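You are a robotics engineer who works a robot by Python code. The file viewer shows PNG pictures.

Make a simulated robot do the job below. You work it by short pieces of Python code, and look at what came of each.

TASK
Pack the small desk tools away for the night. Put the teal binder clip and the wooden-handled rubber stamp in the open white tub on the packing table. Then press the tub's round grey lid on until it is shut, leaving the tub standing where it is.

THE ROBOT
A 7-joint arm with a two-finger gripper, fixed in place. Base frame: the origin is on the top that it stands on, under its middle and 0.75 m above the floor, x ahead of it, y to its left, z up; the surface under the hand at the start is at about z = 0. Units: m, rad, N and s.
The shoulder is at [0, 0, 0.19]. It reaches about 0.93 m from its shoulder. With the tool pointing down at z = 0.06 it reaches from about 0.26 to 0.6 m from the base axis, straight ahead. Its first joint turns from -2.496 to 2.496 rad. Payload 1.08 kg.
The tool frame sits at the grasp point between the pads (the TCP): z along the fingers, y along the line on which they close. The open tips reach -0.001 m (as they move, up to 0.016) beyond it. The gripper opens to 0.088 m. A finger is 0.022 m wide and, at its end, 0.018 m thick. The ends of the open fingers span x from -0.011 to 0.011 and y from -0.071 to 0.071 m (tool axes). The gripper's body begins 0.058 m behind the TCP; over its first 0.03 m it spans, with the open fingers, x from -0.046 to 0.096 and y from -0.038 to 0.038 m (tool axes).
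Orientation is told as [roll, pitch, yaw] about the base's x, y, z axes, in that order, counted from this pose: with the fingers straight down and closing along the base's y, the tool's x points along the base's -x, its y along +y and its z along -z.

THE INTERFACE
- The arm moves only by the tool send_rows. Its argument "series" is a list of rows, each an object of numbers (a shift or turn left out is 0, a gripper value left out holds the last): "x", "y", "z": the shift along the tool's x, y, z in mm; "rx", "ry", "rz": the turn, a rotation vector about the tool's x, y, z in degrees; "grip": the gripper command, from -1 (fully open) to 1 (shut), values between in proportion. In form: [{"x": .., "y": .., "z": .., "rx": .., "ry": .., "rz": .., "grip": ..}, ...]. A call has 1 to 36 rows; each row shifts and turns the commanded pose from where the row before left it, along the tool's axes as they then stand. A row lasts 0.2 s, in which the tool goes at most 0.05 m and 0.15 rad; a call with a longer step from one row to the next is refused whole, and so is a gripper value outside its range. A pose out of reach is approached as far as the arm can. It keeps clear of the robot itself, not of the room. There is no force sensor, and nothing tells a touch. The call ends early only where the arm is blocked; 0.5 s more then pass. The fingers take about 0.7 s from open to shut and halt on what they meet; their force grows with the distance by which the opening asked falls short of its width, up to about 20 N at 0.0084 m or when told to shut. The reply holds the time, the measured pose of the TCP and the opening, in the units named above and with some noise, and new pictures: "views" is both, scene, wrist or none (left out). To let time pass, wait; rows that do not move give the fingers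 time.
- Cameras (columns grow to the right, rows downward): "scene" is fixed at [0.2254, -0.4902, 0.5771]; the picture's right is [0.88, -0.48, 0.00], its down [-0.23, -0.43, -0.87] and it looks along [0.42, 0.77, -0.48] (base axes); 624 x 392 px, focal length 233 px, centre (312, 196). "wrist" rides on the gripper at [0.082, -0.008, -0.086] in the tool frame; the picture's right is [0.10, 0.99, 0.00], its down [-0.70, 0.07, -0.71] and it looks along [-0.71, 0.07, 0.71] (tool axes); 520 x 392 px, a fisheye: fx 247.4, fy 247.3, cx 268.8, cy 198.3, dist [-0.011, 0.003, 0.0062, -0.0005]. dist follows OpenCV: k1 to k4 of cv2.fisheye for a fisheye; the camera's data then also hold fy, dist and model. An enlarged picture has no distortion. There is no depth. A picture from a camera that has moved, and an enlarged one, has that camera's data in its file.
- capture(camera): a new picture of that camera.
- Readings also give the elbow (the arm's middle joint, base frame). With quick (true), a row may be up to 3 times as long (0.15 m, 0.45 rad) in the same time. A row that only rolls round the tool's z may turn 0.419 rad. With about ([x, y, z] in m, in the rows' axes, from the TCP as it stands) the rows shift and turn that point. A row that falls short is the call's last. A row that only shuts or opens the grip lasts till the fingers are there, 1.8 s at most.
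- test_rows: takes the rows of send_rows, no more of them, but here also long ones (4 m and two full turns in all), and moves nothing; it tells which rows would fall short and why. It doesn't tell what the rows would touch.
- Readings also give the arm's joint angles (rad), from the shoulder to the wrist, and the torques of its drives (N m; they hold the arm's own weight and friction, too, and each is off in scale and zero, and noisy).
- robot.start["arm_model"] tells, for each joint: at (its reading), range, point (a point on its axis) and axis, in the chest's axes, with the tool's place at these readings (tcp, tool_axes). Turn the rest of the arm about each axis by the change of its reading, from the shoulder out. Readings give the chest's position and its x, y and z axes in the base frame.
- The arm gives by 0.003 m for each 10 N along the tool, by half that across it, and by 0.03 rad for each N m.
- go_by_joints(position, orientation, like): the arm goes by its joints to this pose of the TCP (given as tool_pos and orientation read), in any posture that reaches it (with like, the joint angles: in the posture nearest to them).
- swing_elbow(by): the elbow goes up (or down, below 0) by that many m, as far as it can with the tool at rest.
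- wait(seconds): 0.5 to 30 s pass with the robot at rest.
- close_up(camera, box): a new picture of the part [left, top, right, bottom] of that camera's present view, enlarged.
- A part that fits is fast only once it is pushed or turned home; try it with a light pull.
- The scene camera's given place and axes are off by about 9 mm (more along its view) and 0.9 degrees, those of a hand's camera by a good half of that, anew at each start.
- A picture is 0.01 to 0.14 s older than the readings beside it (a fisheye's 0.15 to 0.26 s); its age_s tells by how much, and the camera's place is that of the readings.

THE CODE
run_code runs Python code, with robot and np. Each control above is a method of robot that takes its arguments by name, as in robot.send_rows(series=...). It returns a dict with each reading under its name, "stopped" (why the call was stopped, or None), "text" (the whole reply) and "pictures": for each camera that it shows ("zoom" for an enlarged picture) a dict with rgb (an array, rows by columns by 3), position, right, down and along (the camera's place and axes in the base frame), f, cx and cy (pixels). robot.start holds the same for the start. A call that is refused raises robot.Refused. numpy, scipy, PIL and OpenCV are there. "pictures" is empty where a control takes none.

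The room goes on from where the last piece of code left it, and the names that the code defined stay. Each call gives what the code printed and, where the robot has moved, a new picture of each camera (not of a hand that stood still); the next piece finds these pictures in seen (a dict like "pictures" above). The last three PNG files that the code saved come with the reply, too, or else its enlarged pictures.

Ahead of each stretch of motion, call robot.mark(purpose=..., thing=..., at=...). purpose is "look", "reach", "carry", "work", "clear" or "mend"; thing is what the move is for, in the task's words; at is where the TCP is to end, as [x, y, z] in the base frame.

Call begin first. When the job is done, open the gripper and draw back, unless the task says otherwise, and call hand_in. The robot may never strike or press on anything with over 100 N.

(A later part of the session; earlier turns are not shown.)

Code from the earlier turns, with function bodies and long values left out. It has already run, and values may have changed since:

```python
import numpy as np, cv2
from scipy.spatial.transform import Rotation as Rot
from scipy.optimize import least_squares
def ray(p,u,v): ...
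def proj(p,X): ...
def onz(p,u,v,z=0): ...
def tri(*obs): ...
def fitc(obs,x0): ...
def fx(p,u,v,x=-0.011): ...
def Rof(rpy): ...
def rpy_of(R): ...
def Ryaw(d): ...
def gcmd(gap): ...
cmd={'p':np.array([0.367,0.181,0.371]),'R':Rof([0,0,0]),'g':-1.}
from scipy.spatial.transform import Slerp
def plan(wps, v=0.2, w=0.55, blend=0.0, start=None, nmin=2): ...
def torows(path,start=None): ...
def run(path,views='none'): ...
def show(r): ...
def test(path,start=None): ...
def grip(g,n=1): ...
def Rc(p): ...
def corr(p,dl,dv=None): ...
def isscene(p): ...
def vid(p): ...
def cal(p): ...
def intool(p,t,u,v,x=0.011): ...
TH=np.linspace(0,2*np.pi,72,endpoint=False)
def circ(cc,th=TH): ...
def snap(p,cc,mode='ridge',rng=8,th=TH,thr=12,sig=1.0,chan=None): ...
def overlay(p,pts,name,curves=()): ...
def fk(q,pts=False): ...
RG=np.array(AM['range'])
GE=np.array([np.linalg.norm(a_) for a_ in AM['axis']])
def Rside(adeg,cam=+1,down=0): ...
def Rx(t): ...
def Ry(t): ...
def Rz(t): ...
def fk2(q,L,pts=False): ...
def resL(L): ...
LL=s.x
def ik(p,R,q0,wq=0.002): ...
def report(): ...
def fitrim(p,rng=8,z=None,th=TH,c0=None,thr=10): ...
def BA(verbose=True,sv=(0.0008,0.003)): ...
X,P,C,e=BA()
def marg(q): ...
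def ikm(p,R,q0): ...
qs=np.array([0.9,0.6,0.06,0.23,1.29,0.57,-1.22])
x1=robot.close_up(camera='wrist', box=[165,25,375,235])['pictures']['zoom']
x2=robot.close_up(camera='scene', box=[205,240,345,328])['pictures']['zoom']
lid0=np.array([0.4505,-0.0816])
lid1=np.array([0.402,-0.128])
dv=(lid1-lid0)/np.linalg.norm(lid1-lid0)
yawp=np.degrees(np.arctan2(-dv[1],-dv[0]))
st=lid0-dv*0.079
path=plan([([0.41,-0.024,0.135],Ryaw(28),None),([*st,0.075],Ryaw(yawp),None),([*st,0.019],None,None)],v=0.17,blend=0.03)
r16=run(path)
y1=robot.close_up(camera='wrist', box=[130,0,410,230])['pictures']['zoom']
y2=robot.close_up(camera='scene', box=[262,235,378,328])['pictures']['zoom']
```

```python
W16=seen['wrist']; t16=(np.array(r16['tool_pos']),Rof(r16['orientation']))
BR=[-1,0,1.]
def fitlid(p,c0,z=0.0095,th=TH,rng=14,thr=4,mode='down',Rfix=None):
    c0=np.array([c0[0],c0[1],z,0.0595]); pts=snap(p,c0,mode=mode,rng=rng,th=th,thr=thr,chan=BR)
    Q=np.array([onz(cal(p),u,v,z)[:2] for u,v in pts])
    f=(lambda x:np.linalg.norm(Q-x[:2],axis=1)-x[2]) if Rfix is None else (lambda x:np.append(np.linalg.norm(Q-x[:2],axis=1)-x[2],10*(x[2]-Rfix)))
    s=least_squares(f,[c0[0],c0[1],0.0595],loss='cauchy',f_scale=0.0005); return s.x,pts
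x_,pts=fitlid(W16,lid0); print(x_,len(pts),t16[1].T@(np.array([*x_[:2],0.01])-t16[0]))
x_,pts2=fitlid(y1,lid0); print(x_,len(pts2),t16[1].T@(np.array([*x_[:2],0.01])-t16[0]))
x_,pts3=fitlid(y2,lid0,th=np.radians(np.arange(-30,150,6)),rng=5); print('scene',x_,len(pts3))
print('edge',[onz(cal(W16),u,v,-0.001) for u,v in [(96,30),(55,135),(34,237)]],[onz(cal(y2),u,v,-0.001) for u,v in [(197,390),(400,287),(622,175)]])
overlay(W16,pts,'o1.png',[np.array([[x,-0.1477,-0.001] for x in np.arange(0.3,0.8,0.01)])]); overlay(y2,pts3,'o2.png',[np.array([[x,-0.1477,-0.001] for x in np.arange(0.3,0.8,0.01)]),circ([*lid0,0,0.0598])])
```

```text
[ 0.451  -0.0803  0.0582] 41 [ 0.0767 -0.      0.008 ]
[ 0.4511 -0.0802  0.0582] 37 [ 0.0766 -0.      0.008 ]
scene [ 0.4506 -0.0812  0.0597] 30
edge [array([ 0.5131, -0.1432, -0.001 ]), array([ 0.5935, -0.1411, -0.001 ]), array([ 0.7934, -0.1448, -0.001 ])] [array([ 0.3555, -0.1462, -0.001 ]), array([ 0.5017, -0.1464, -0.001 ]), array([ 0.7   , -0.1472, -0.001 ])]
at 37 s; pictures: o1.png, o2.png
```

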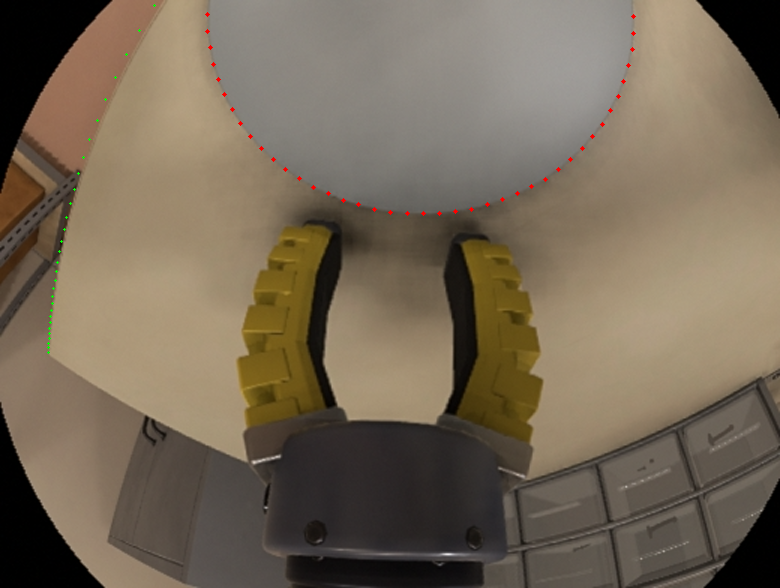

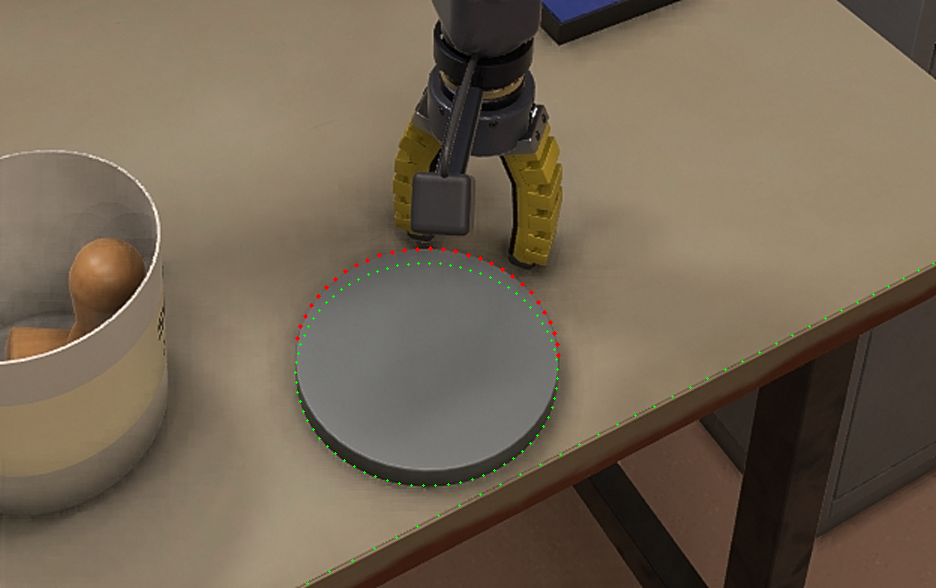

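```python
end=st+dv*0.075
robot.mark(purpose='work',thing='round grey lid',at=[float(end[0]),float(end[1]),0.0185])
r17=run(plan([([*end,0.0185],None,None)],v=0.05))
y3=robot.close_up(camera='scene', box=[250,255,366,348])['pictures']['zoom']
W17=robot.capture(camera='wrist')['pictures']['wrist']
x_,pts=fitlid(W17,lid1); print(x_,len(pts))
x_,pts3=fitlid(y3,lid1,th=np.radians(np.arange(-10,170,6)),rng=10); print('scene',x_,len(pts3))
overlay(y3,pts3,'o2.png',[np.array([[x,-0.1465,-0.001] for x in np.arange(0.3,0.8,0.01)]),circ([*x_[:2],0,0.0598])])
```

```text
stopped None pos [0.453, -0.0798, 0.0179] rpy [0.002, 0.001, 0.763] gap 0.0379 | cmd [ 0.4534 -0.0788  0.0185] [0.     0.     0.7633]
  q [-0.403, 0.38, 0.501, 0.284, -0.541, 0.253, -0.906] tau [0.25, -6.87, -2.31, -1.9, 0.01, 0.05, -0.09]
[ 0.4066 -0.1228  0.0605] 41
scene [ 0.4061 -0.1253  0.0598] 26
at 40 s; pictures: scene, wrist, o2.png
```

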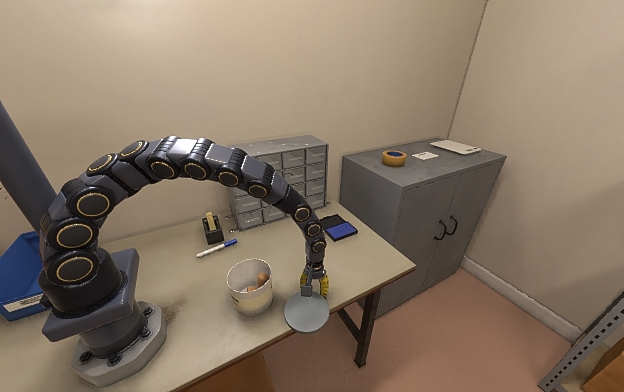

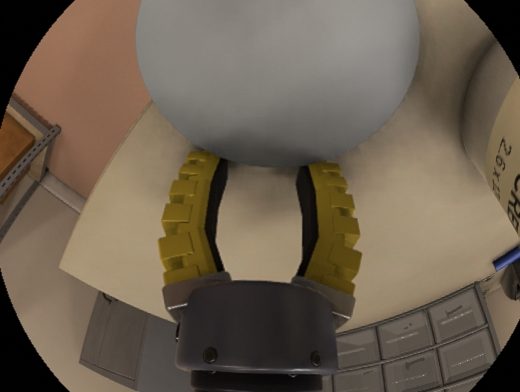

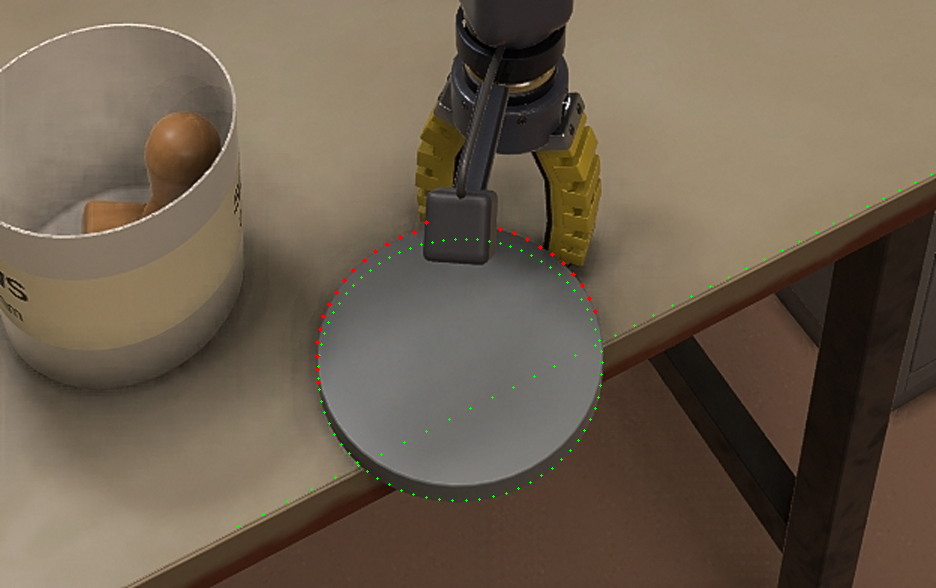

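```python
lidc=np.array([0.4062,-0.1255,0.005]); tubc=np.array([0.293,-0.0213])
def handpts(g):
    gap=(1-g)*0.044; yo=0.022+gap*0.55
    pts=[[sx*0.011,sy*y,z] for sx in(1,-1) for sy in(1,-1) for y,z in[(gap*0.55,0.016),(yo,0.008),(max(yo,0.04),-0.03),(0.038,-0.06)]]
    pts+=[[x,y,z] for x in(0.072,0.11) for y in(-0.022,0.012) for z in(-0.08,-0.125)]
    pts+=[[-0.047,y,z] for y in(-0.014,0.014) for z in(-0.07,-0.1)]
    pts+=[[0.038*np.cos(t),0.038*np.sin(t),z] for t in np.arange(0,6.2,0.785) for z in(-0.07,-0.13,-0.19,-0.23)]
    return np.array(pts)
def clear(path,lid=True):
    out=[]
    for p,R,g in path:
        Q=p+handpts(g)@R.T
        dt=np.min(np.hypot(np.maximum(-0.149-Q[:,1],0),np.maximum(Q[:,2],0)))
        dtub=np.min(np.hypot(np.maximum(np.linalg.norm(Q[:,:2]-tubc,axis=1)-0.057,0),np.maximum(Q[:,2]-0.1,0)))
        dl=np.min(np.hypot(np.maximum(np.linalg.norm(Q[:,:2]-lidc[:2],axis=1)-0.06,0),np.maximum(np.abs(Q[:,2]-0.005)-0.005,0)))
        out.append([dt,dtub,dl])
    return np.array(out)
Rp=Rside(34,-1,2)
pre=lidc-Rp[:,2]*0.10
sl=Slerp([0,1],Rot.from_matrix([cmd['R'],Rp]))
wps=[(cmd['p']+[0.003,0.003,0.04],None,None),([0.41,-0.15,0.085],sl([0.4])[0].as_matrix(),None),([pre[0]+0.004,pre[1]-0.004,0.05],sl([0.85])[0].as_matrix(),None),(pre,Rp,gcmd(0.042))]
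path=plan(wps,v=0.15,w=0.55,blend=0.02); print(len(path)); print((clear(path)*1000).round(0).T)
t=test(path+[(lidc-Rp[:,2]*0.055,Rp,0)]); print({k:v for k,v in t.items() if k not in('text','pictures')})
q=np.array(r17['joint angles'])
for p,R,g in path[::2]:
    q,er=ik(p,R,q); print(q.round(2),round(er,4),fk2(q,LL,True)[2][[8,10,12]].round(2).tolist())
```

```text
22
[[  8.  25.  42.  45.  47.  49.  51.  53.  56.  58.  55.  52.  51.  50.
   50.  51.  53.  54.  48.  43.  41.  41.]
 [ 72.  73.  72.  70.  68.  68.  68.  70.  72.  76.  78.  82.  86.  91.
   97. 104. 111. 118. 119. 119. 120. 120.]
 [  0.  15.  32.  35.  37.  39.  41.  42.  42.  41.  35.  29.  25.  24.
   26.  27.  30.  32.  28.  27.  28.  30.]]
every row is in reach
{'stopped': None, 'every row is in reach': ''}
[-0.4   0.37  0.5   0.29 -0.57  0.26 -0.88] 0.0 [[0.34, -0.06, 0.38], [0.41, -0.07, 0.3], [0.45, -0.08, 0.2]]
[-0.37  0.33  0.5   0.29 -0.61  0.28 -0.86] 0.0 [[0.33, -0.08, 0.41], [0.41, -0.08, 0.33], [0.45, -0.09, 0.23]]
[-0.28  0.33  0.52  0.28 -0.4   0.32 -1.02] 0.0 [[0.31, -0.12, 0.41], [0.4, -0.14, 0.34], [0.44, -0.14, 0.24]]
[-0.17  0.35  0.53  0.26 -0.19  0.37 -1.16] 0.0 [[0.3, -0.15, 0.4], [0.38, -0.19, 0.34], [0.43, -0.19, 0.24]]
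[-0.06  0.37  0.53  0.24  0.01  0.43 -1.24] 0.0 [[0.29, -0.19, 0.39], [0.36, -0.24, 0.33], [0.41, -0.24, 0.23]]
[ 0.06  0.41  0.51  0.22  0.2   0.48 -1.29] 0.0 [[0.27, -0.22, 0.37], [0.33, -0.28, 0.31], [0.38, -0.28, 0.21]]
[ 0.18  0.45  0.48  0.21  0.4   0.53 -1.31] 0.0 [[0.26, -0.25, 0.34], [0.31, -0.32, 0.27], [0.35, -0.31, 0.18]]
[ 0.31  0.5   0.45  0.19  0.58  0.58 -1.3 ] 0.0 [[0.24, -0.28, 0.31], [0.28, -0.35, 0.24], [0.33, -0.34, 0.14]]
[ 0.43  0.54  0.41  0.18  0.74  0.63 -1.26] 0.0 [[0.22, -0.3, 0.28], [0.24, -0.37, 0.2], [0.3, -0.36, 0.11]]
[ 0.54  0.59  0.36  0.17  0.93  0.66 -1.2 ] 0.0 [[0.2, -0.31, 0.23], [0.21, -0.38, 0.15], [0.27, -0.36, 0.06]]
[ 0.61  0.64  0.32  0.16  1.09  0.68 -1.14] 0.0 [[0.19, -0.31, 0.19], [0.19, -0.38, 0.1], [0.25, -0.35, 0.02]]
at 40 s; pictures: scene, wrist
```

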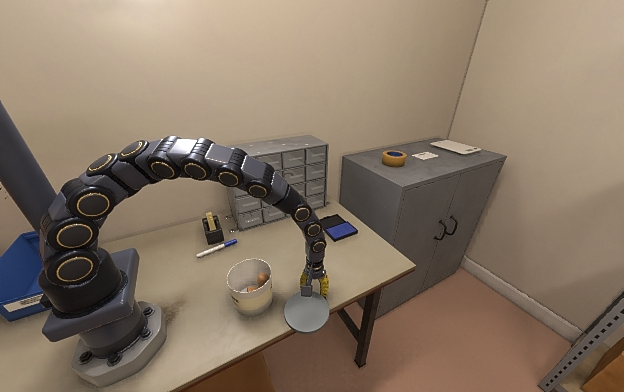

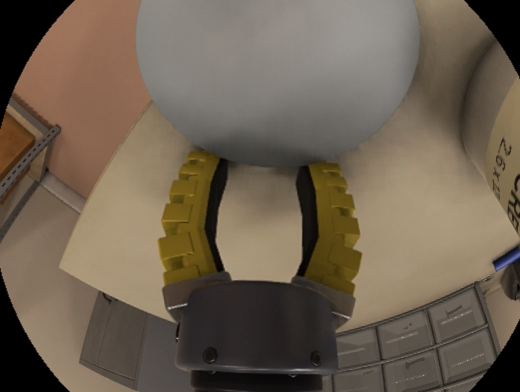

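```python
wps=[(cmd['p']+[0.008,0.008,0.012],None,None),(cmd['p']+[0.004,0.002,0.05],None,None),([0.41,-0.15,0.09],sl([0.4])[0].as_matrix(),None),([pre[0]+0.004,pre[1]-0.004,0.05],sl([0.85])[0].as_matrix(),None),(pre,Rp,gcmd(0.042))]
path=plan(wps,v=0.13,w=0.55,blend=0.012); print(len(path)); print((clear(path)*1000).round(0).T)
test(path)
robot.mark(purpose='reach',thing='round grey lid',at=[float(x) for x in lidc-Rp[:,2]*0.056])
r18=run(path)
a1=robot.close_up(camera='wrist', box=[170,20,370,240])['pictures']['zoom']
a2=robot.close_up(camera='scene', box=[225,260,385,392])['pictures']['zoom']
```

```text
23
[[  6.  18.  41.  53.  54.  55.  57.  58.  60.  62.  63.  59.  56.  53.
   52.  51.  52.  54.  55.  48.  43.  41.  41.]
 [ 73.  76.  75.  73.  71.  69.  68.  69.  70.  73.  76.  79.  82.  86.
   92.  98. 104. 112. 119. 119. 119. 120. 120.]
 [  2.  11.  31.  43.  44.  45.  47.  48.  48.  48.  46.  39.  32.  27.
   26.  27.  28.  31.  33.  28.  27.  28.  30.]]
every row is in reach
stopped None pos [0.3491, -0.2079, 0.0071] rpy [1.534, 0.002, -0.598] gap 0.0436 | cmd [ 0.3503 -0.2084  0.0085] [ 1.5359  0.     -0.5934]
  q [0.833, 0.623, 0.187, 0.19, 1.068, 0.635, -1.168] tau [-0.41, -7.77, 0.23, -0.82, 0.41, 0.61, -0.05]
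at 45 s; pictures: scene, wrist, 101_zoom.png, 102_zoom.png
```

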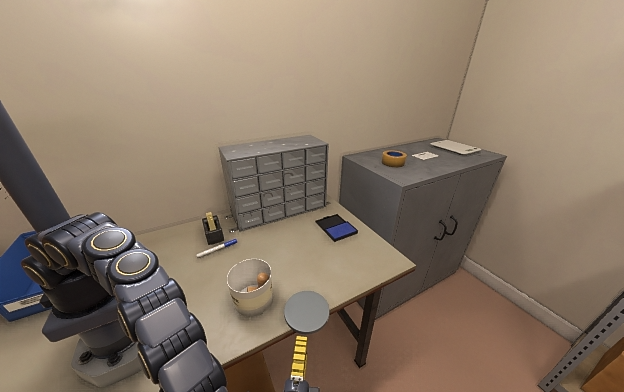

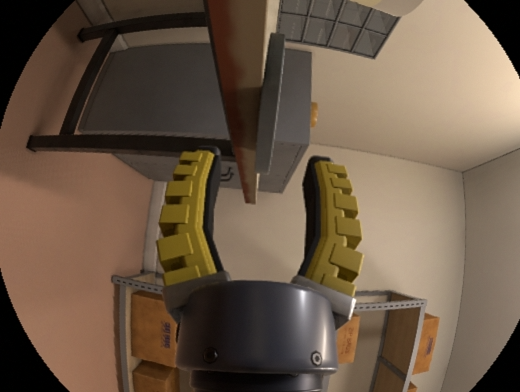

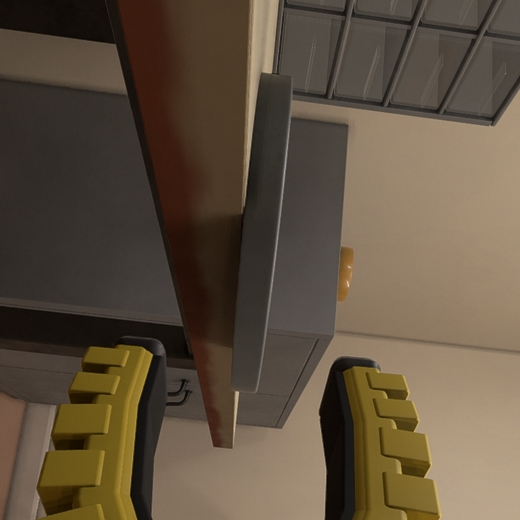

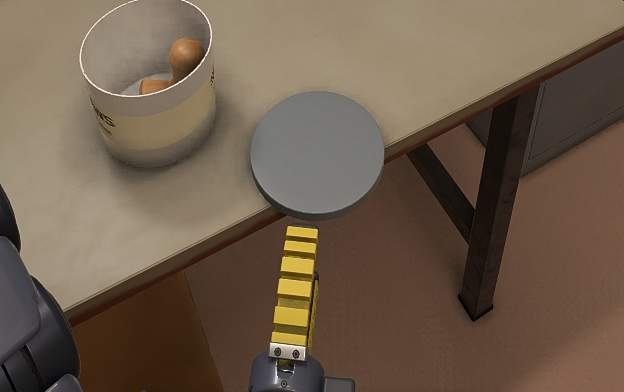

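```python
t18=(np.array(r18['tool_pos']),Rof(r18['orientation']))
ca=cal(a1); print('cam',ca['position'])
def oncyl(p,u,v,cxy,R):
    o,d=ray(p,u,v); A_=d[:2]@d[:2]; B_=2*(o[:2]-cxy)@d[:2]; C_=(o[:2]-cxy)@(o[:2]-cxy)-R*R; D=B_*B_-4*A_*C_
    return o+d*(-B_-np.sqrt(max(D,0)))/(2*A_)
for u,v in [(243,215),(281,218),(236,300),(270,302),(252,130),(289,133),(232,375),(260,377)]: print(u,v,oncyl(ca,u,v,lidc[:2],0.0598))
for u,v in [(276,75),(244,392)]:
    o,d=ray(ca,u,v); n=np.array([-d[1],d[0]])/np.linalg.norm(d[:2]); print('tangent dist',n@(lidc[:2]-o[:2]))
for u,v in [(245,170),(232,440),(252,20),(108,0),(213,446)]:
    o,d=ray(ca,u,v); print('edge',o+d*(-0.147-o[1])/d[1])
x_,pts3=fitlid(a2,lidc,th=np.radians(np.arange(-10,170,6)),rng=6); print('scene',x_,len(pts3))
for u,v in [(117,340),(165,352),(330,362),(378,364)]: print(u,v,intool(a1,t18,u,v))
print('finger in scene',[t18[1].T@(onz(cal(a2),u,v,0.0071+0.04)-t18[0]) for u,v in [(287,228),(318,230)]])
print('lid in tool',t18[1].T@(lidc-t18[0]))
```

```text
cam [ 0.2289 -0.2376  0.0057]
243 215 [ 0.3507 -0.1477 -0.0004]
281 218 [ 0.3505 -0.1473  0.0109]
236 300 [ 0.3643 -0.1681 -0.0003]
270 302 [ 0.3638 -0.1677  0.0105]
252 130 [ 0.3465 -0.1221 -0.0004]
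289 133 [ 0.3465 -0.1215  0.0107]
232 375 [ 0.3926 -0.1837  0.0001]
260 377 [ 0.3919 -0.1836  0.0105]
tangent dist -0.06090394535119395
tangent dist 0.057911612892114384
edge [ 0.3338 -0.147  -0.0004]
edge [ 0.7346 -0.147  -0.0039]
edge [ 0.2974 -0.147  -0.0001]
edge [ 0.2972 -0.147  -0.0264]
edge [ 0.7901 -0.147  -0.0275]
scene [ 0.4061 -0.1253  0.0595] 30
117 340 [ 0.011  -0.0365  0.0121]
165 352 [ 0.011  -0.0233  0.0086]
330 362 [0.011  0.0211 0.0107]
378 364 [0.011  0.0346 0.0118]
finger in scene [array([0.0102, 0.0402, 0.0042]), array([-0.0131,  0.0402,  0.0051])]
lid in tool [-0.0008  0.0016  0.1003]
at 45 s; pictures: none, as the robot has not moved
```

```python
goal=cmd['p']+Rp@np.array([-0.001,0.001,0.044]); print(goal)
path=plan([(goal,None,gcmd(0.032))],v=0.06)
r19=run(path)
b0=robot.close_up(camera='wrist', box=[170,20,370,240])['pictures']['zoom']
r20=run([(cmd['p'],cmd['R'],g) for g in (0.45,0.6,0.72,0.85,1.0)])
b1=robot.close_up(camera='wrist', box=[160,20,380,280])['pictures']['zoom']
b2=robot.close_up(camera='scene', box=[250,275,366,385])['pictures']['zoom']
```

```text
[ 0.3758 -0.1724  0.008 ]
stopped None pos [0.3759, -0.1715, 0.0069] rpy [1.536, 0.002, -0.598] gap 0.0358 | cmd [ 0.3758 -0.1724  0.008 ] [ 1.5359  0.     -0.5934]
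  q [0.925, 0.607, 0.068, 0.229, 1.143, 0.581, -1.213] tau [-0.28, -8.1, -0.3, -0.64, 0.45, 0.6, -0.05]
stopped None pos [0.376, -0.1715, 0.007] rpy [1.539, 0.0, -0.598] gap 0.0092 | cmd [ 0.3758 -0.1724  0.008 ] [ 1.5359  0.     -0.5934]
  q [0.925, 0.607, 0.068, 0.229, 1.143, 0.581, -1.213] tau [-0.2, -7.08, -0.3, -0.63, 0.31, 0.06, -0.04]
at 54 s; pictures: scene, wrist, 105_zoom.png, 107_zoom.png, 108_zoom.png
```

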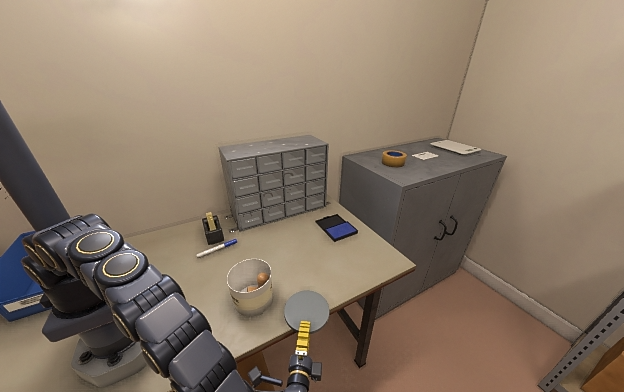

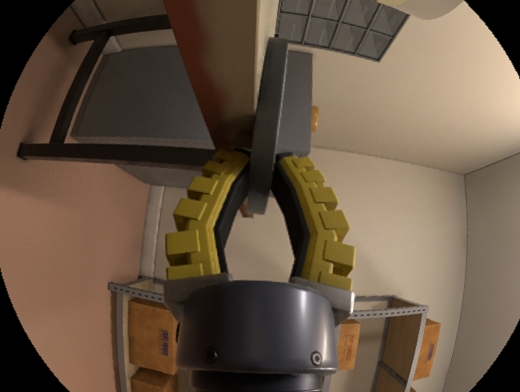

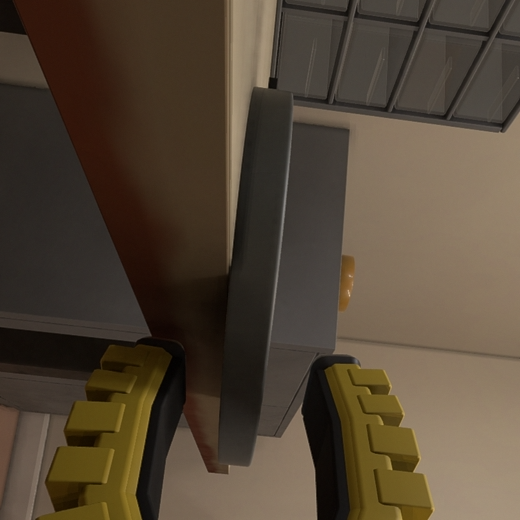

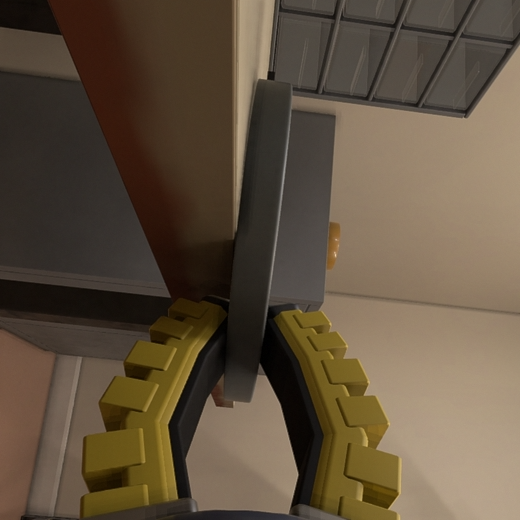

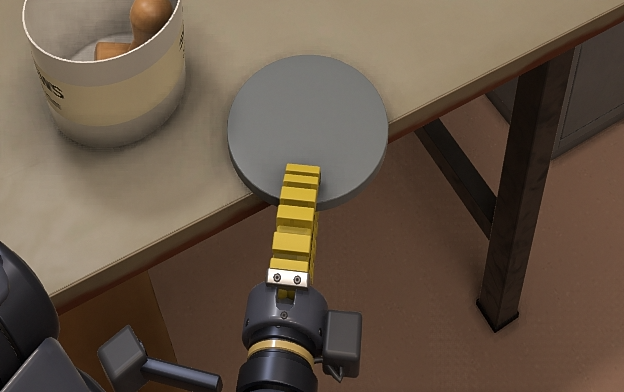

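```python
robot.mark(purpose='carry',thing='round grey lid',at=[0.262,-0.087,0.108])
r21=run(plan([(cmd['p']+[0,-0.002,0.03],None,None)],v=0.04))
c1=robot.close_up(camera='wrist', box=[160,10,380,280])['pictures']['zoom']
c2=robot.close_up(camera='scene', box=[250,265,366,375])['pictures']['zoom']
```

```text
stopped None pos [0.3747, -0.1713, 0.0364] rpy [1.541, 0.004, -0.599] gap 0.0017 | cmd [ 0.3758 -0.1744  0.038 ] [ 1.5359  0.     -0.5934]
  q [0.927, 0.569, 0.075, 0.264, 1.121, 0.578, -1.234] tau [0.18, -6.85, 0.02, -1.02, 0.12, -0.43, 0.01]
at 55 s; pictures: scene, wrist, 111_zoom.png, 112_zoom.png
```

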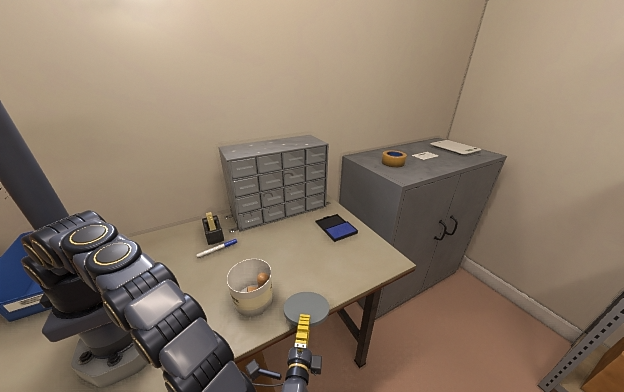

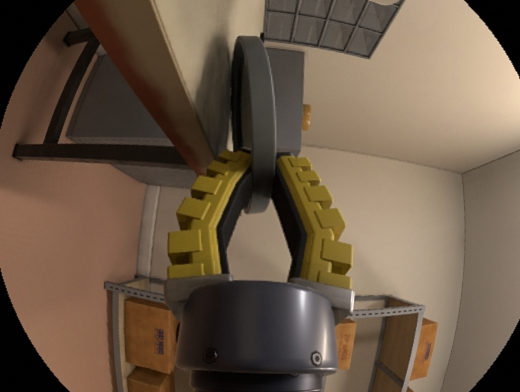

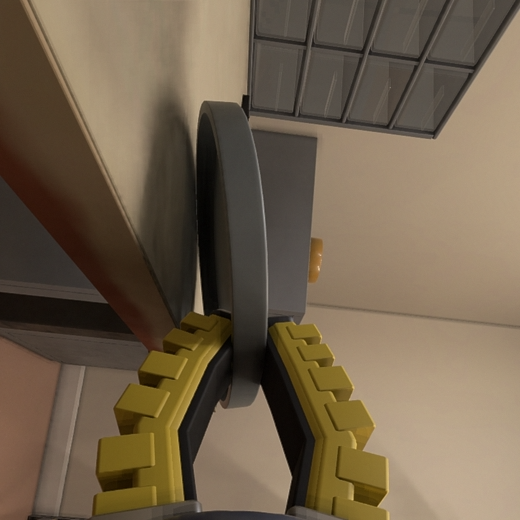

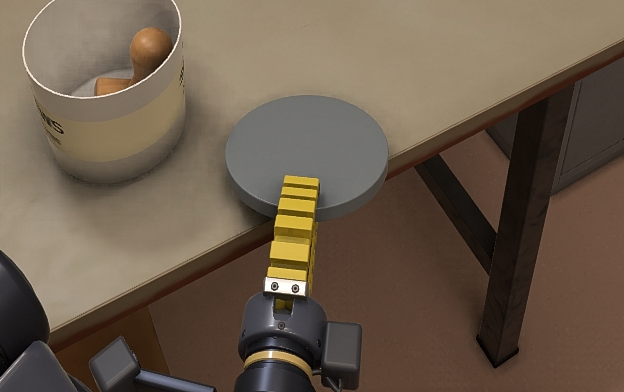

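```python
LR,LH=0.0596,0.011
THF=np.linspace(0,2*np.pi,720)
def lidcirc(x,which,R=None,th=THF):
    Rm=Rot.from_rotvec([x[3],x[4],0]).as_matrix(); h=0 if which=='top' else -LH; R=R or (LR-0.0004 if which=='top' else LR)
    return x[:3]+np.stack([R*np.cos(th),R*np.sin(th),h+0*th],1)@Rm.T
def cdist(uv,pt):
    i=np.argmin(np.linalg.norm(uv[:-1]-pt,axis=1)); t=uv[i+1]-uv[i]; t/=np.linalg.norm(t); return t[0]*(pt-uv[i])[1]-t[1]*(pt-uv[i])[0]
def fitlid3(obs,x0):
    def f(x):
        r=[]
        for p,which,pts in obs:
            uv=proj(cal(p),lidcirc(x,which)); sc=1 if isscene(p) else 0.5
            r+=[sc*cdist(uv,np.array(pt,float)) for pt in pts]
        return np.array(r)
    s=least_squares(f,x0,diff_step=None,x_scale=[.001,.001,.001,.02,.02],loss='soft_l1'); x=s.x
    n=Rot.from_rotvec([x[3],x[4],0]).apply([0,0,1]); print('top centre',x[:3],'normal',n,'tilt',np.degrees(np.arccos(n[2])).round(1),'rms',np.sqrt(np.mean(s.fun**2)).round(2),'low',lidcirc(x,'bot')[:,2].min().round(4))
    return x
def ovl(p,x,name): overlay(p,[],name,[lidcirc(x,'top',th=TH),lidcirc(x,'bot',th=TH)])
obs=[(c1,'top',[(240,104),(256,150),(265,220),(268,290),(263,370),(255,402)]),(c1,'bot',[(204,103),(196,150),(199,240),(205,295),(222,160),(230,230),(233,300),(231,385)]),
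     (c2,'top',[(226,152),(250,112),(310,95),(360,108),(388,148),(360,192),(255,193)]),(c2,'bot',[(335,216),(265,213),(370,197)])]
xl=fitlid3(obs,np.array([0.406,-0.127,0.03,-0.2,0.15])); ovl(c1,xl,'o1.png'); ovl(c2,xl,'o2.png')
t21=(np.array(r21['tool_pos']),Rof(r21['orientation'])); print(t21[1].T@(xl[:3]-t21[0]))
```

```text
top centre [ 0.4053 -0.125   0.0264] normal [0.1358 0.2181 0.9664] tilt 14.9 rms 1.18 low 0.0005
[ 0.0008 -0.0083  0.0558]
at 55 s; pictures: o1.png, o2.png
```

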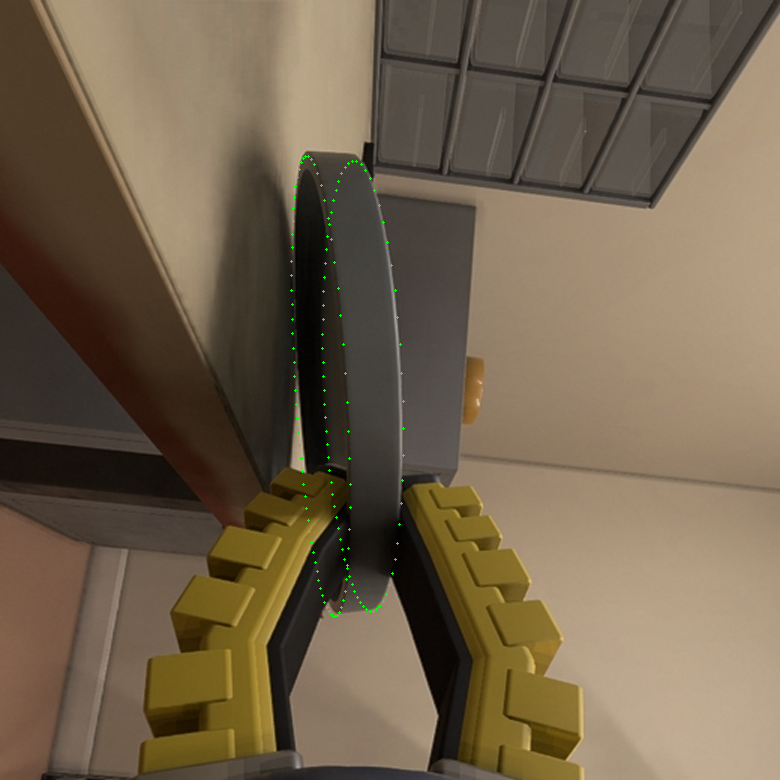

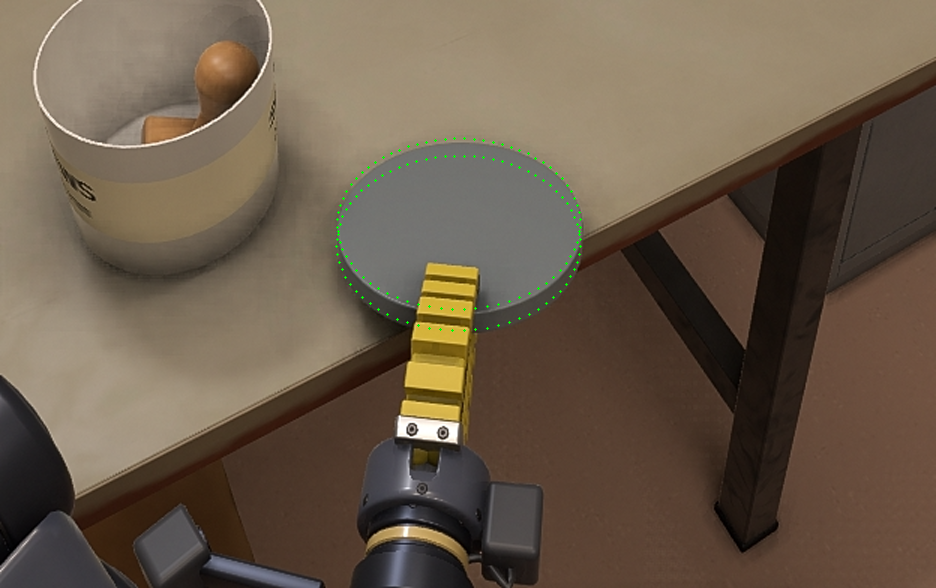

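```python
r22=run(plan([(cmd['p']+[0.003,0.012,0.04],Rside(33,-1,-2),None)],v=0.05))
c3=robot.close_up(camera='wrist', box=[140,10,380,280])['pictures']['zoom']
c4=robot.close_up(camera='scene', box=[250,250,366,360])['pictures']['zoom']
```

```text
stopped None pos [0.3791, -0.1615, 0.0756] rpy [1.602, 0.001, -0.577] gap 0.0031 | cmd [ 0.3788 -0.1624  0.078 ] [ 1.6057  0.     -0.576 ]
  q [0.911, 0.534, 0.077, 0.295, 1.122, 0.59, -1.246] tau [0.2, -8.02, -0.13, -0.72, 0.31, 0.69, -0.04]
at 57 s; pictures: scene, wrist, 115_zoom.png, 116_zoom.png
```

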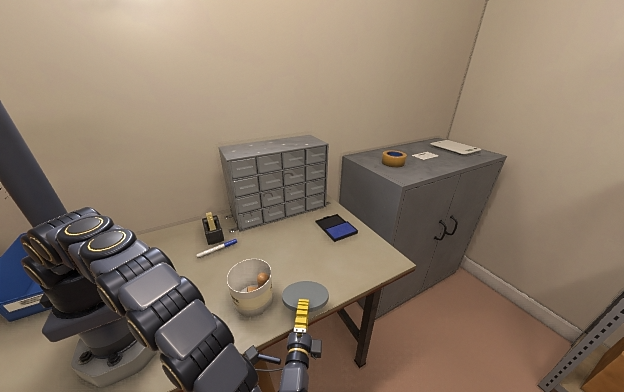

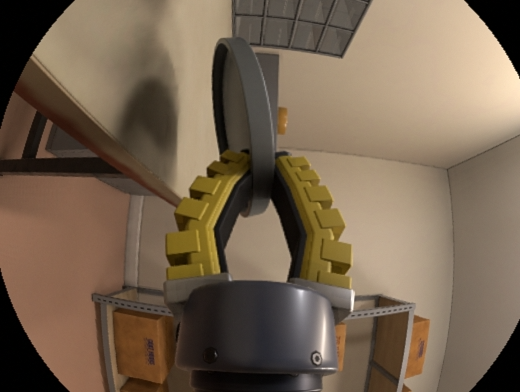

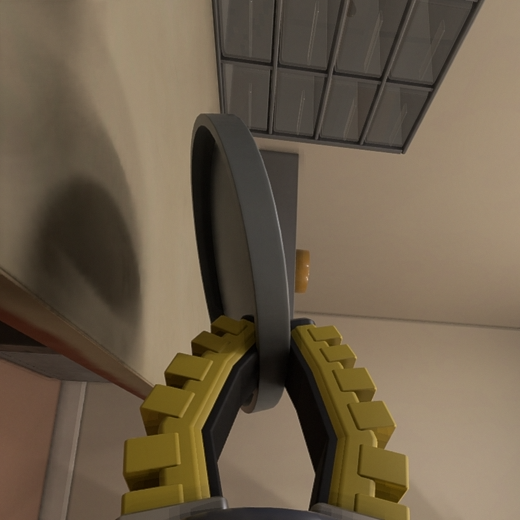

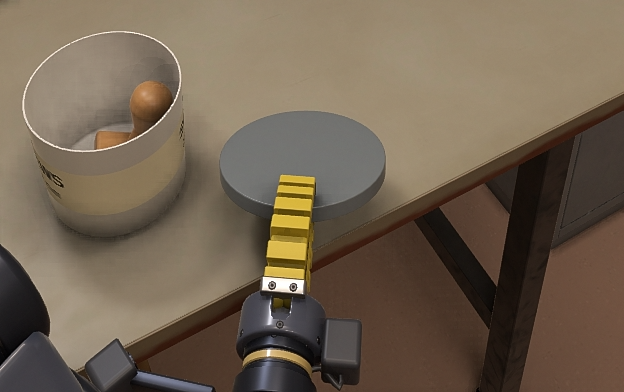

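```python
t22=(np.array(r22['tool_pos']),Rof(r22['orientation']))
obs=[(c3,'top',[(238,118),(258,150),(275,200),(287,260),(290,320),(284,385)]),(c3,'bot',[(201,115),(191,160),(194,220),(203,280),(222,140),(238,195),(252,265),(258,340),(257,400)]),
     (c4,'top',[(219,162),(245,125),(308,111),(360,125),(385,158),(355,193),(250,193)]),(c4,'bot',[(335,217),(262,214),(370,198),(232,197)])]
xl2=fitlid3(obs,np.array([0.406,-0.117,0.06,-0.3,0.2])); ovl(c3,xl2,'o1.png'); ovl(c4,xl2,'o2.png')
nl=Rot.from_rotvec([xl2[3],xl2[4],0]).apply([0,0,1])
cT=t22[1].T@(xl2[:3]-t22[0]); nT=t22[1].T@nl; print(cT,nT,np.degrees(np.arctan2(nT[2],nT[1])))
for u,v in [(215,320),(253,318),(207,333),(191,345),(165,377),(140,412),(122,445),(202,430),(250,350),(295,322),(312,320),(343,332),(335,435),(290,375)]: print(u,v,intool(c3,t22,u,v))
```

```text
top centre [ 0.408  -0.1145  0.0619] normal [0.1678 0.2898 0.9423] tilt 19.6 rms 0.86 low 0.0316
[ 0.0014 -0.0154  0.0547] [0.0184 0.9313 0.3637] 21.329200032277836
215 320 [ 0.011  -0.0204  0.009 ]
253 318 [ 0.011  -0.0075  0.0122]
207 333 [ 0.011  -0.0219  0.0013]
191 345 [ 0.011  -0.0258 -0.0055]
165 377 [ 0.011  -0.0302 -0.0206]
140 412 [ 0.011  -0.0333 -0.034 ]
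122 445 [ 0.011  -0.0345 -0.0443]
202 430 [ 0.011  -0.0168 -0.0384]
250 350 [ 0.011  -0.0072 -0.0055]
295 322 [0.011  0.0075 0.0121]
312 320 [0.011  0.0137 0.0143]
343 332 [0.011  0.0245 0.0086]
335 435 [ 0.011   0.0171 -0.037 ]
290 375 [ 0.011   0.0055 -0.0157]
at 57 s; pictures: o1.png, o2.png
```

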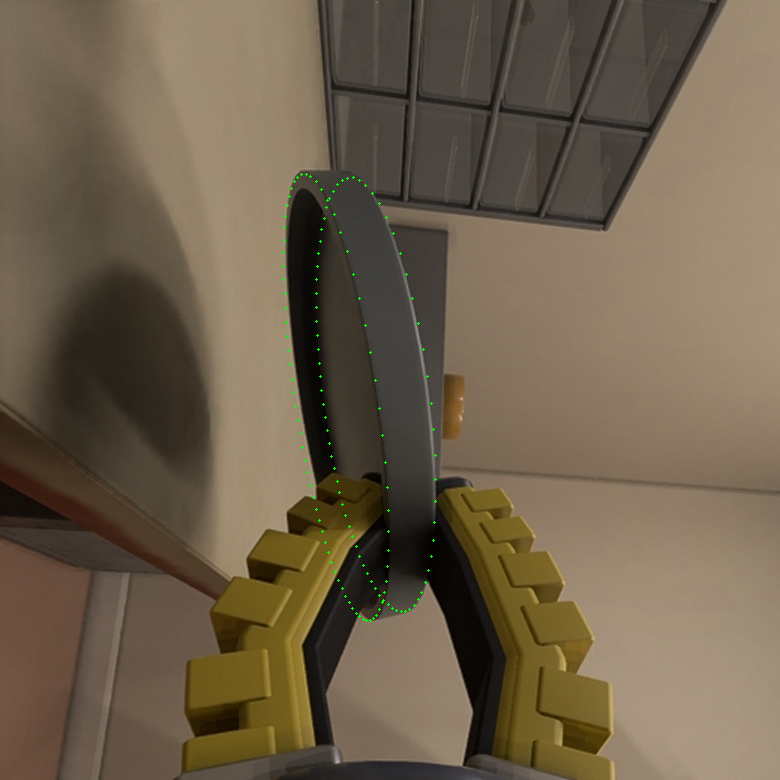

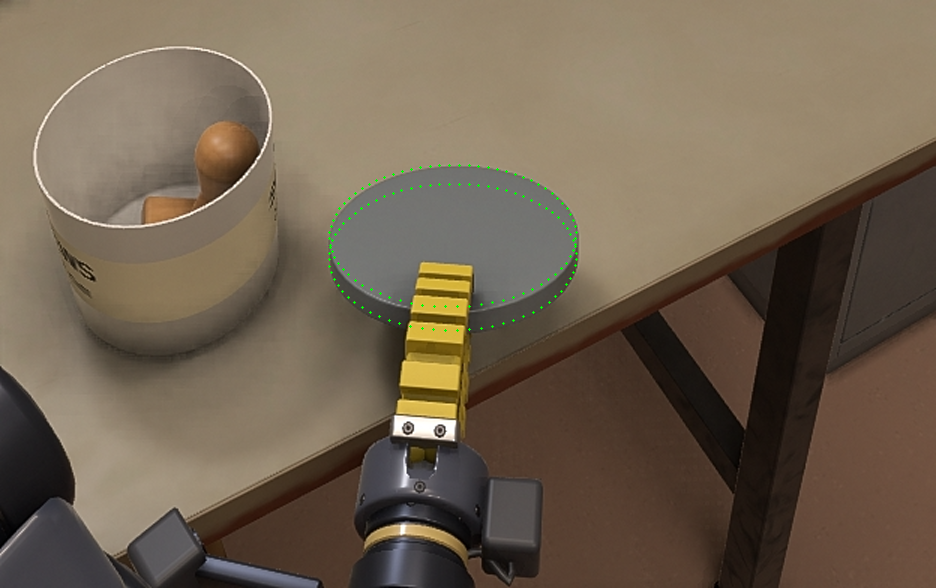

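```python
aT=25; Rt=Rside(aT,-1,-16); uT=np.array([np.sin(np.radians(aT)),np.cos(np.radians(aT)),0]); sT=np.array([-uT[1],uT[0],0])
pT=np.array([*tubc,0])-uT*0.077-sT*0.0014
print(pT, pT+[0,0,0.114]+Rt@cT, Rt@nT)
path=plan([([0.372,-0.155,0.135],Rside(32,-1,-10),None),([0.30,-0.11,0.138],Rside(27,-1,-16),None),(pT+[0,0,0.13],Rt,None)],v=0.08,w=0.25,blend=0.02)
for p,R,g in path:
    cc=p+R@cT; n=R@nT; Q=lidcirc(np.array([*cc,-n[1],n[0]]),'bot'); 
    print(round(1000*np.min(np.hypot(np.maximum(np.linalg.norm(Q[:,:2]-tubc,axis=1)-0.057,0),np.maximum(Q[:,2]-0.1,0)))),end=' ')
print(); print((clear(path)[:,:2]*1000).round(0).T)
t=test(path+[(pT+[0,0,0.114],Rt,1),(pT+[0,0,0.095]-uT*0.004,Rt,0),(pT+[0,0,0.095]-uT*0.03,Rt,0)])
```

```text
[ 0.2617 -0.0917  0.    ] [ 0.2845 -0.0396  0.1143] [0.0225 0.092  0.9955]
32 30 28 24 20 17 15 16 17 19 20 18 16 14 14 
[[50. 56. 66. 77. 86. 90. 91. 89. 87. 84. 81. 79. 76. 75. 74.]
 [91. 90. 87. 86. 81. 73. 61. 49. 38. 29. 22. 18. 15. 13. 13.]]
every row is in reach
at 57 s; pictures: scene, wrist
```

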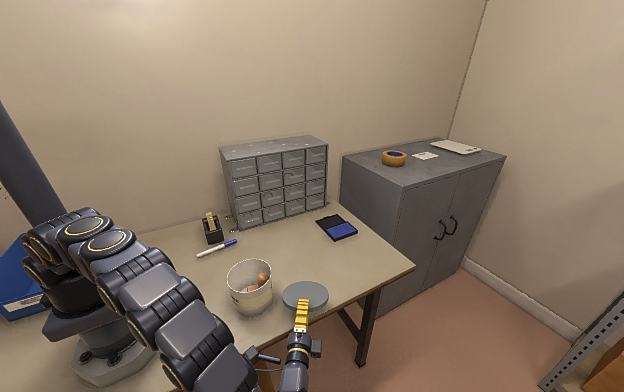

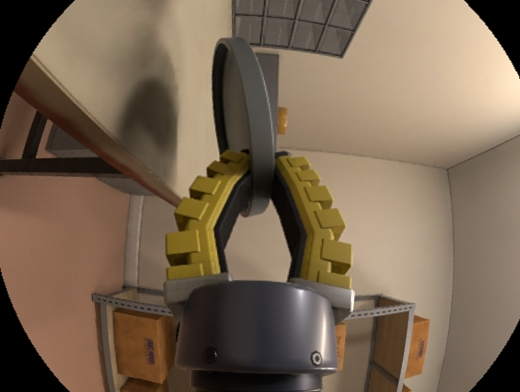

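```python
path=plan([([0.374,-0.156,0.142],Rside(32,-1,-10),None),([0.30,-0.11,0.146],Rside(27,-1,-16),None),(pT+[0,0,0.135],Rt,None)],v=0.075,w=0.25,blend=0.02)
r23=run(path)
d1=robot.close_up(camera='wrist', box=[100,0,380,280])['pictures']['zoom']
d2=robot.close_up(camera='scene', box=[195,240,311,335])['pictures']['zoom']
```

```text
stopped None pos [0.2616, -0.0902, 0.1333] rpy [1.85, 0.003, -0.442] gap 0.0031 | cmd [ 0.2617 -0.0917  0.135 ] [ 1.85    0.     -0.4363]
  q [1.047, 0.499, 0.075, 0.415, 0.813, 0.611, -1.574] tau [-0.16, -6.58, -0.21, 0.79, -0.06, 0.72, 0.01]
at 61 s; pictures: scene, wrist, 121_zoom.png, 122_zoom.png
```

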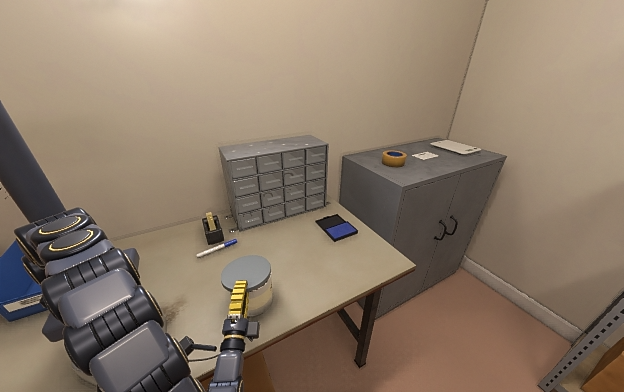

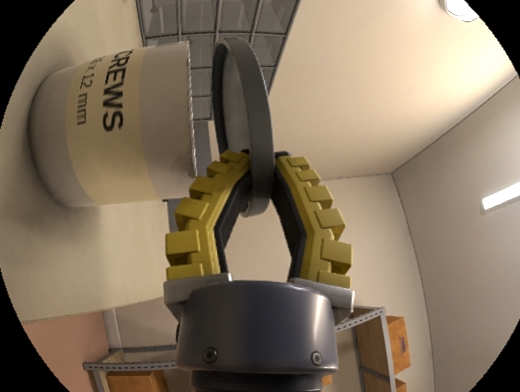

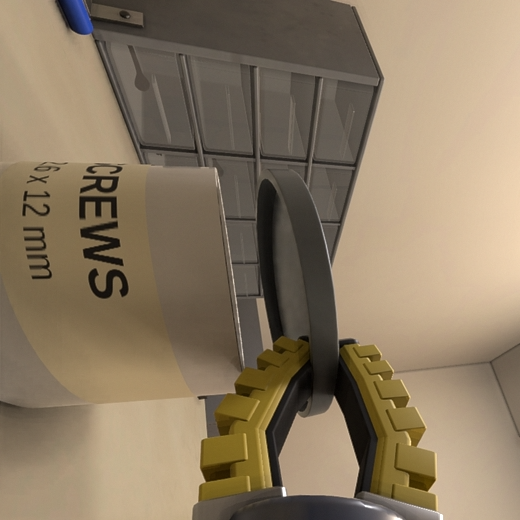

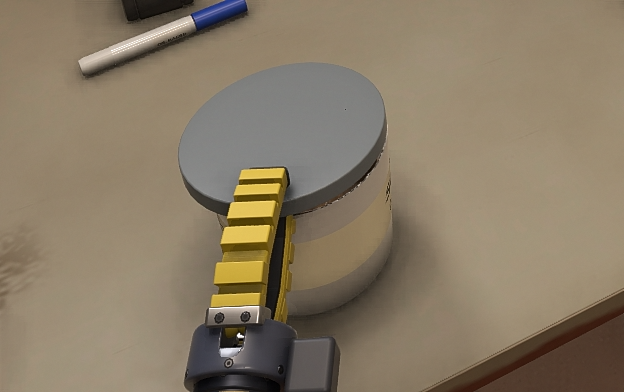

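```python
t23=(np.array(r23['tool_pos']),Rof(r23['orientation']))
RIM=np.array([0.2929,-0.0212,0.0995,0.0566])
obs=[(d1,'top',[(297,175),(315,210),(329,260),(336,310),(335,370)]),(d1,'bot',[(268,171),(257,210),(260,270),(268,325),(283,195),(298,240),(309,300),(313,360)]),
     (d2,'top',[(178,152),(200,106),(250,73),(310,63),(365,76),(386,115),(365,160),(310,193),(200,190)]),(d2,'bot',[(295,214),(345,193),(205,206)])]
xl3=fitlid3(obs,np.array([0.2845,-0.0396,0.134,-0.09,0.02]))
nl=Rot.from_rotvec([xl3[3],xl3[4],0]).apply([0,0,1]); print(t23[1].T@(xl3[:3]-t23[0]),t23[1].T@nl)
bc=xl3[:3]-nl*LH; dd=bc-RIM[:3]; print('bottom centre: fwd',dd@uT,'side',dd@sT,'up',dd[2], 'tilt fwd/side',np.degrees(nl@uT),np.degrees(nl@sT))
overlay(d1,[],'o1.png',[lidcirc(xl3,'top',th=TH),lidcirc(xl3,'bot',th=TH),circ(RIM)]); overlay(d2,[],'o2.png',[lidcirc(xl3,'top',th=TH),lidcirc(xl3,'bot',th=TH),circ(RIM)])
print(cal(d1)['position'])
```

```text
top centre [ 0.285  -0.0387  0.1331] normal [0.0195 0.0712 0.9973] tilt 4.2 rms 0.88 low 0.1177
[ 0.0009 -0.0158  0.0543] [0.0158 0.9386 0.3447]
bottom centre: fwd -0.019976573495611685 side -0.000315465658373553 up 0.02261248483282889 tilt fwd/side 4.169486703790771 0.7120895351476871
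[ 0.1499 -0.1337  0.104 ]
at 61 s; pictures: o1.png, o2.png
```

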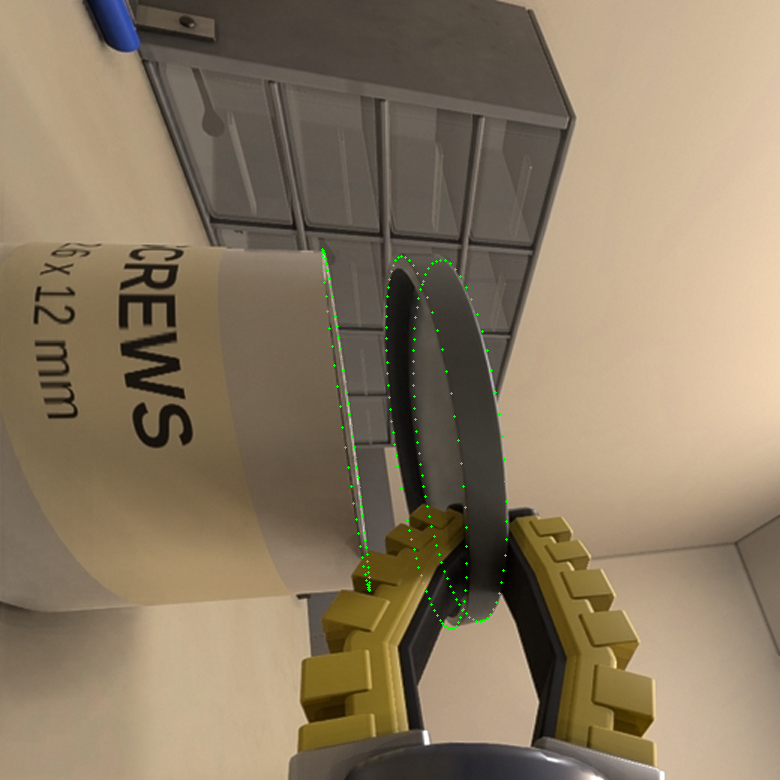

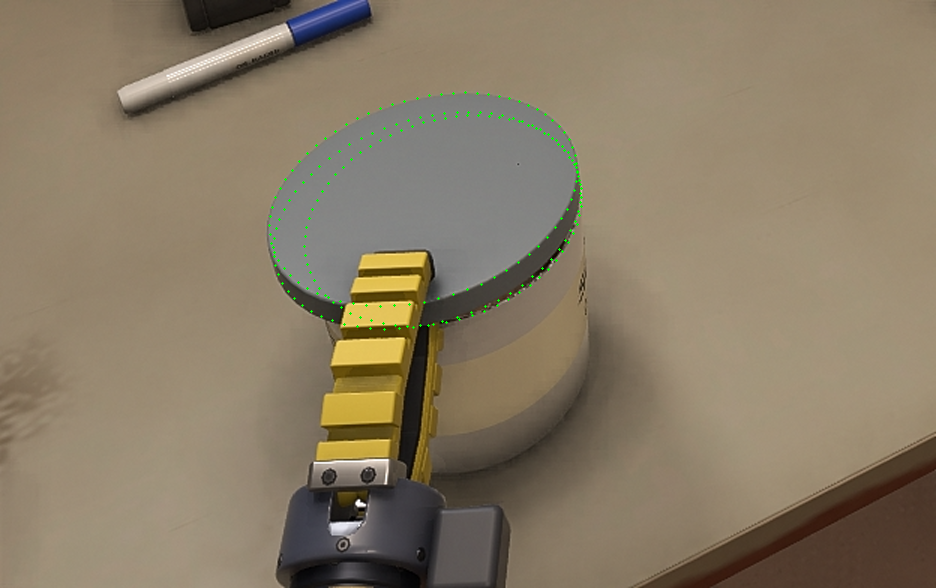

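```python
r24=run(plan([(cmd['p']-uT*0.002+[0,0,-0.0215],None,None)],v=0.03))
e1=robot.close_up(camera='wrist', box=[130,10,370,250])['pictures']['zoom']
e2=robot.close_up(camera='scene', box=[195,240,311,335])['pictures']['zoom']
```

```text
stopped None pos [0.2602, -0.0929, 0.1124] rpy [1.854, 0.003, -0.443] gap 0.0031 | cmd [ 0.2609 -0.0935  0.1135] [ 1.85    0.     -0.4363]
  q [1.042, 0.525, 0.08, 0.394, 0.812, 0.616, -1.573] tau [-0.25, -6.27, -0.15, -0.29, -0.11, -0.25, -0.11]
at 62 s; pictures: scene, wrist, 125_zoom.png, 126_zoom.png
```

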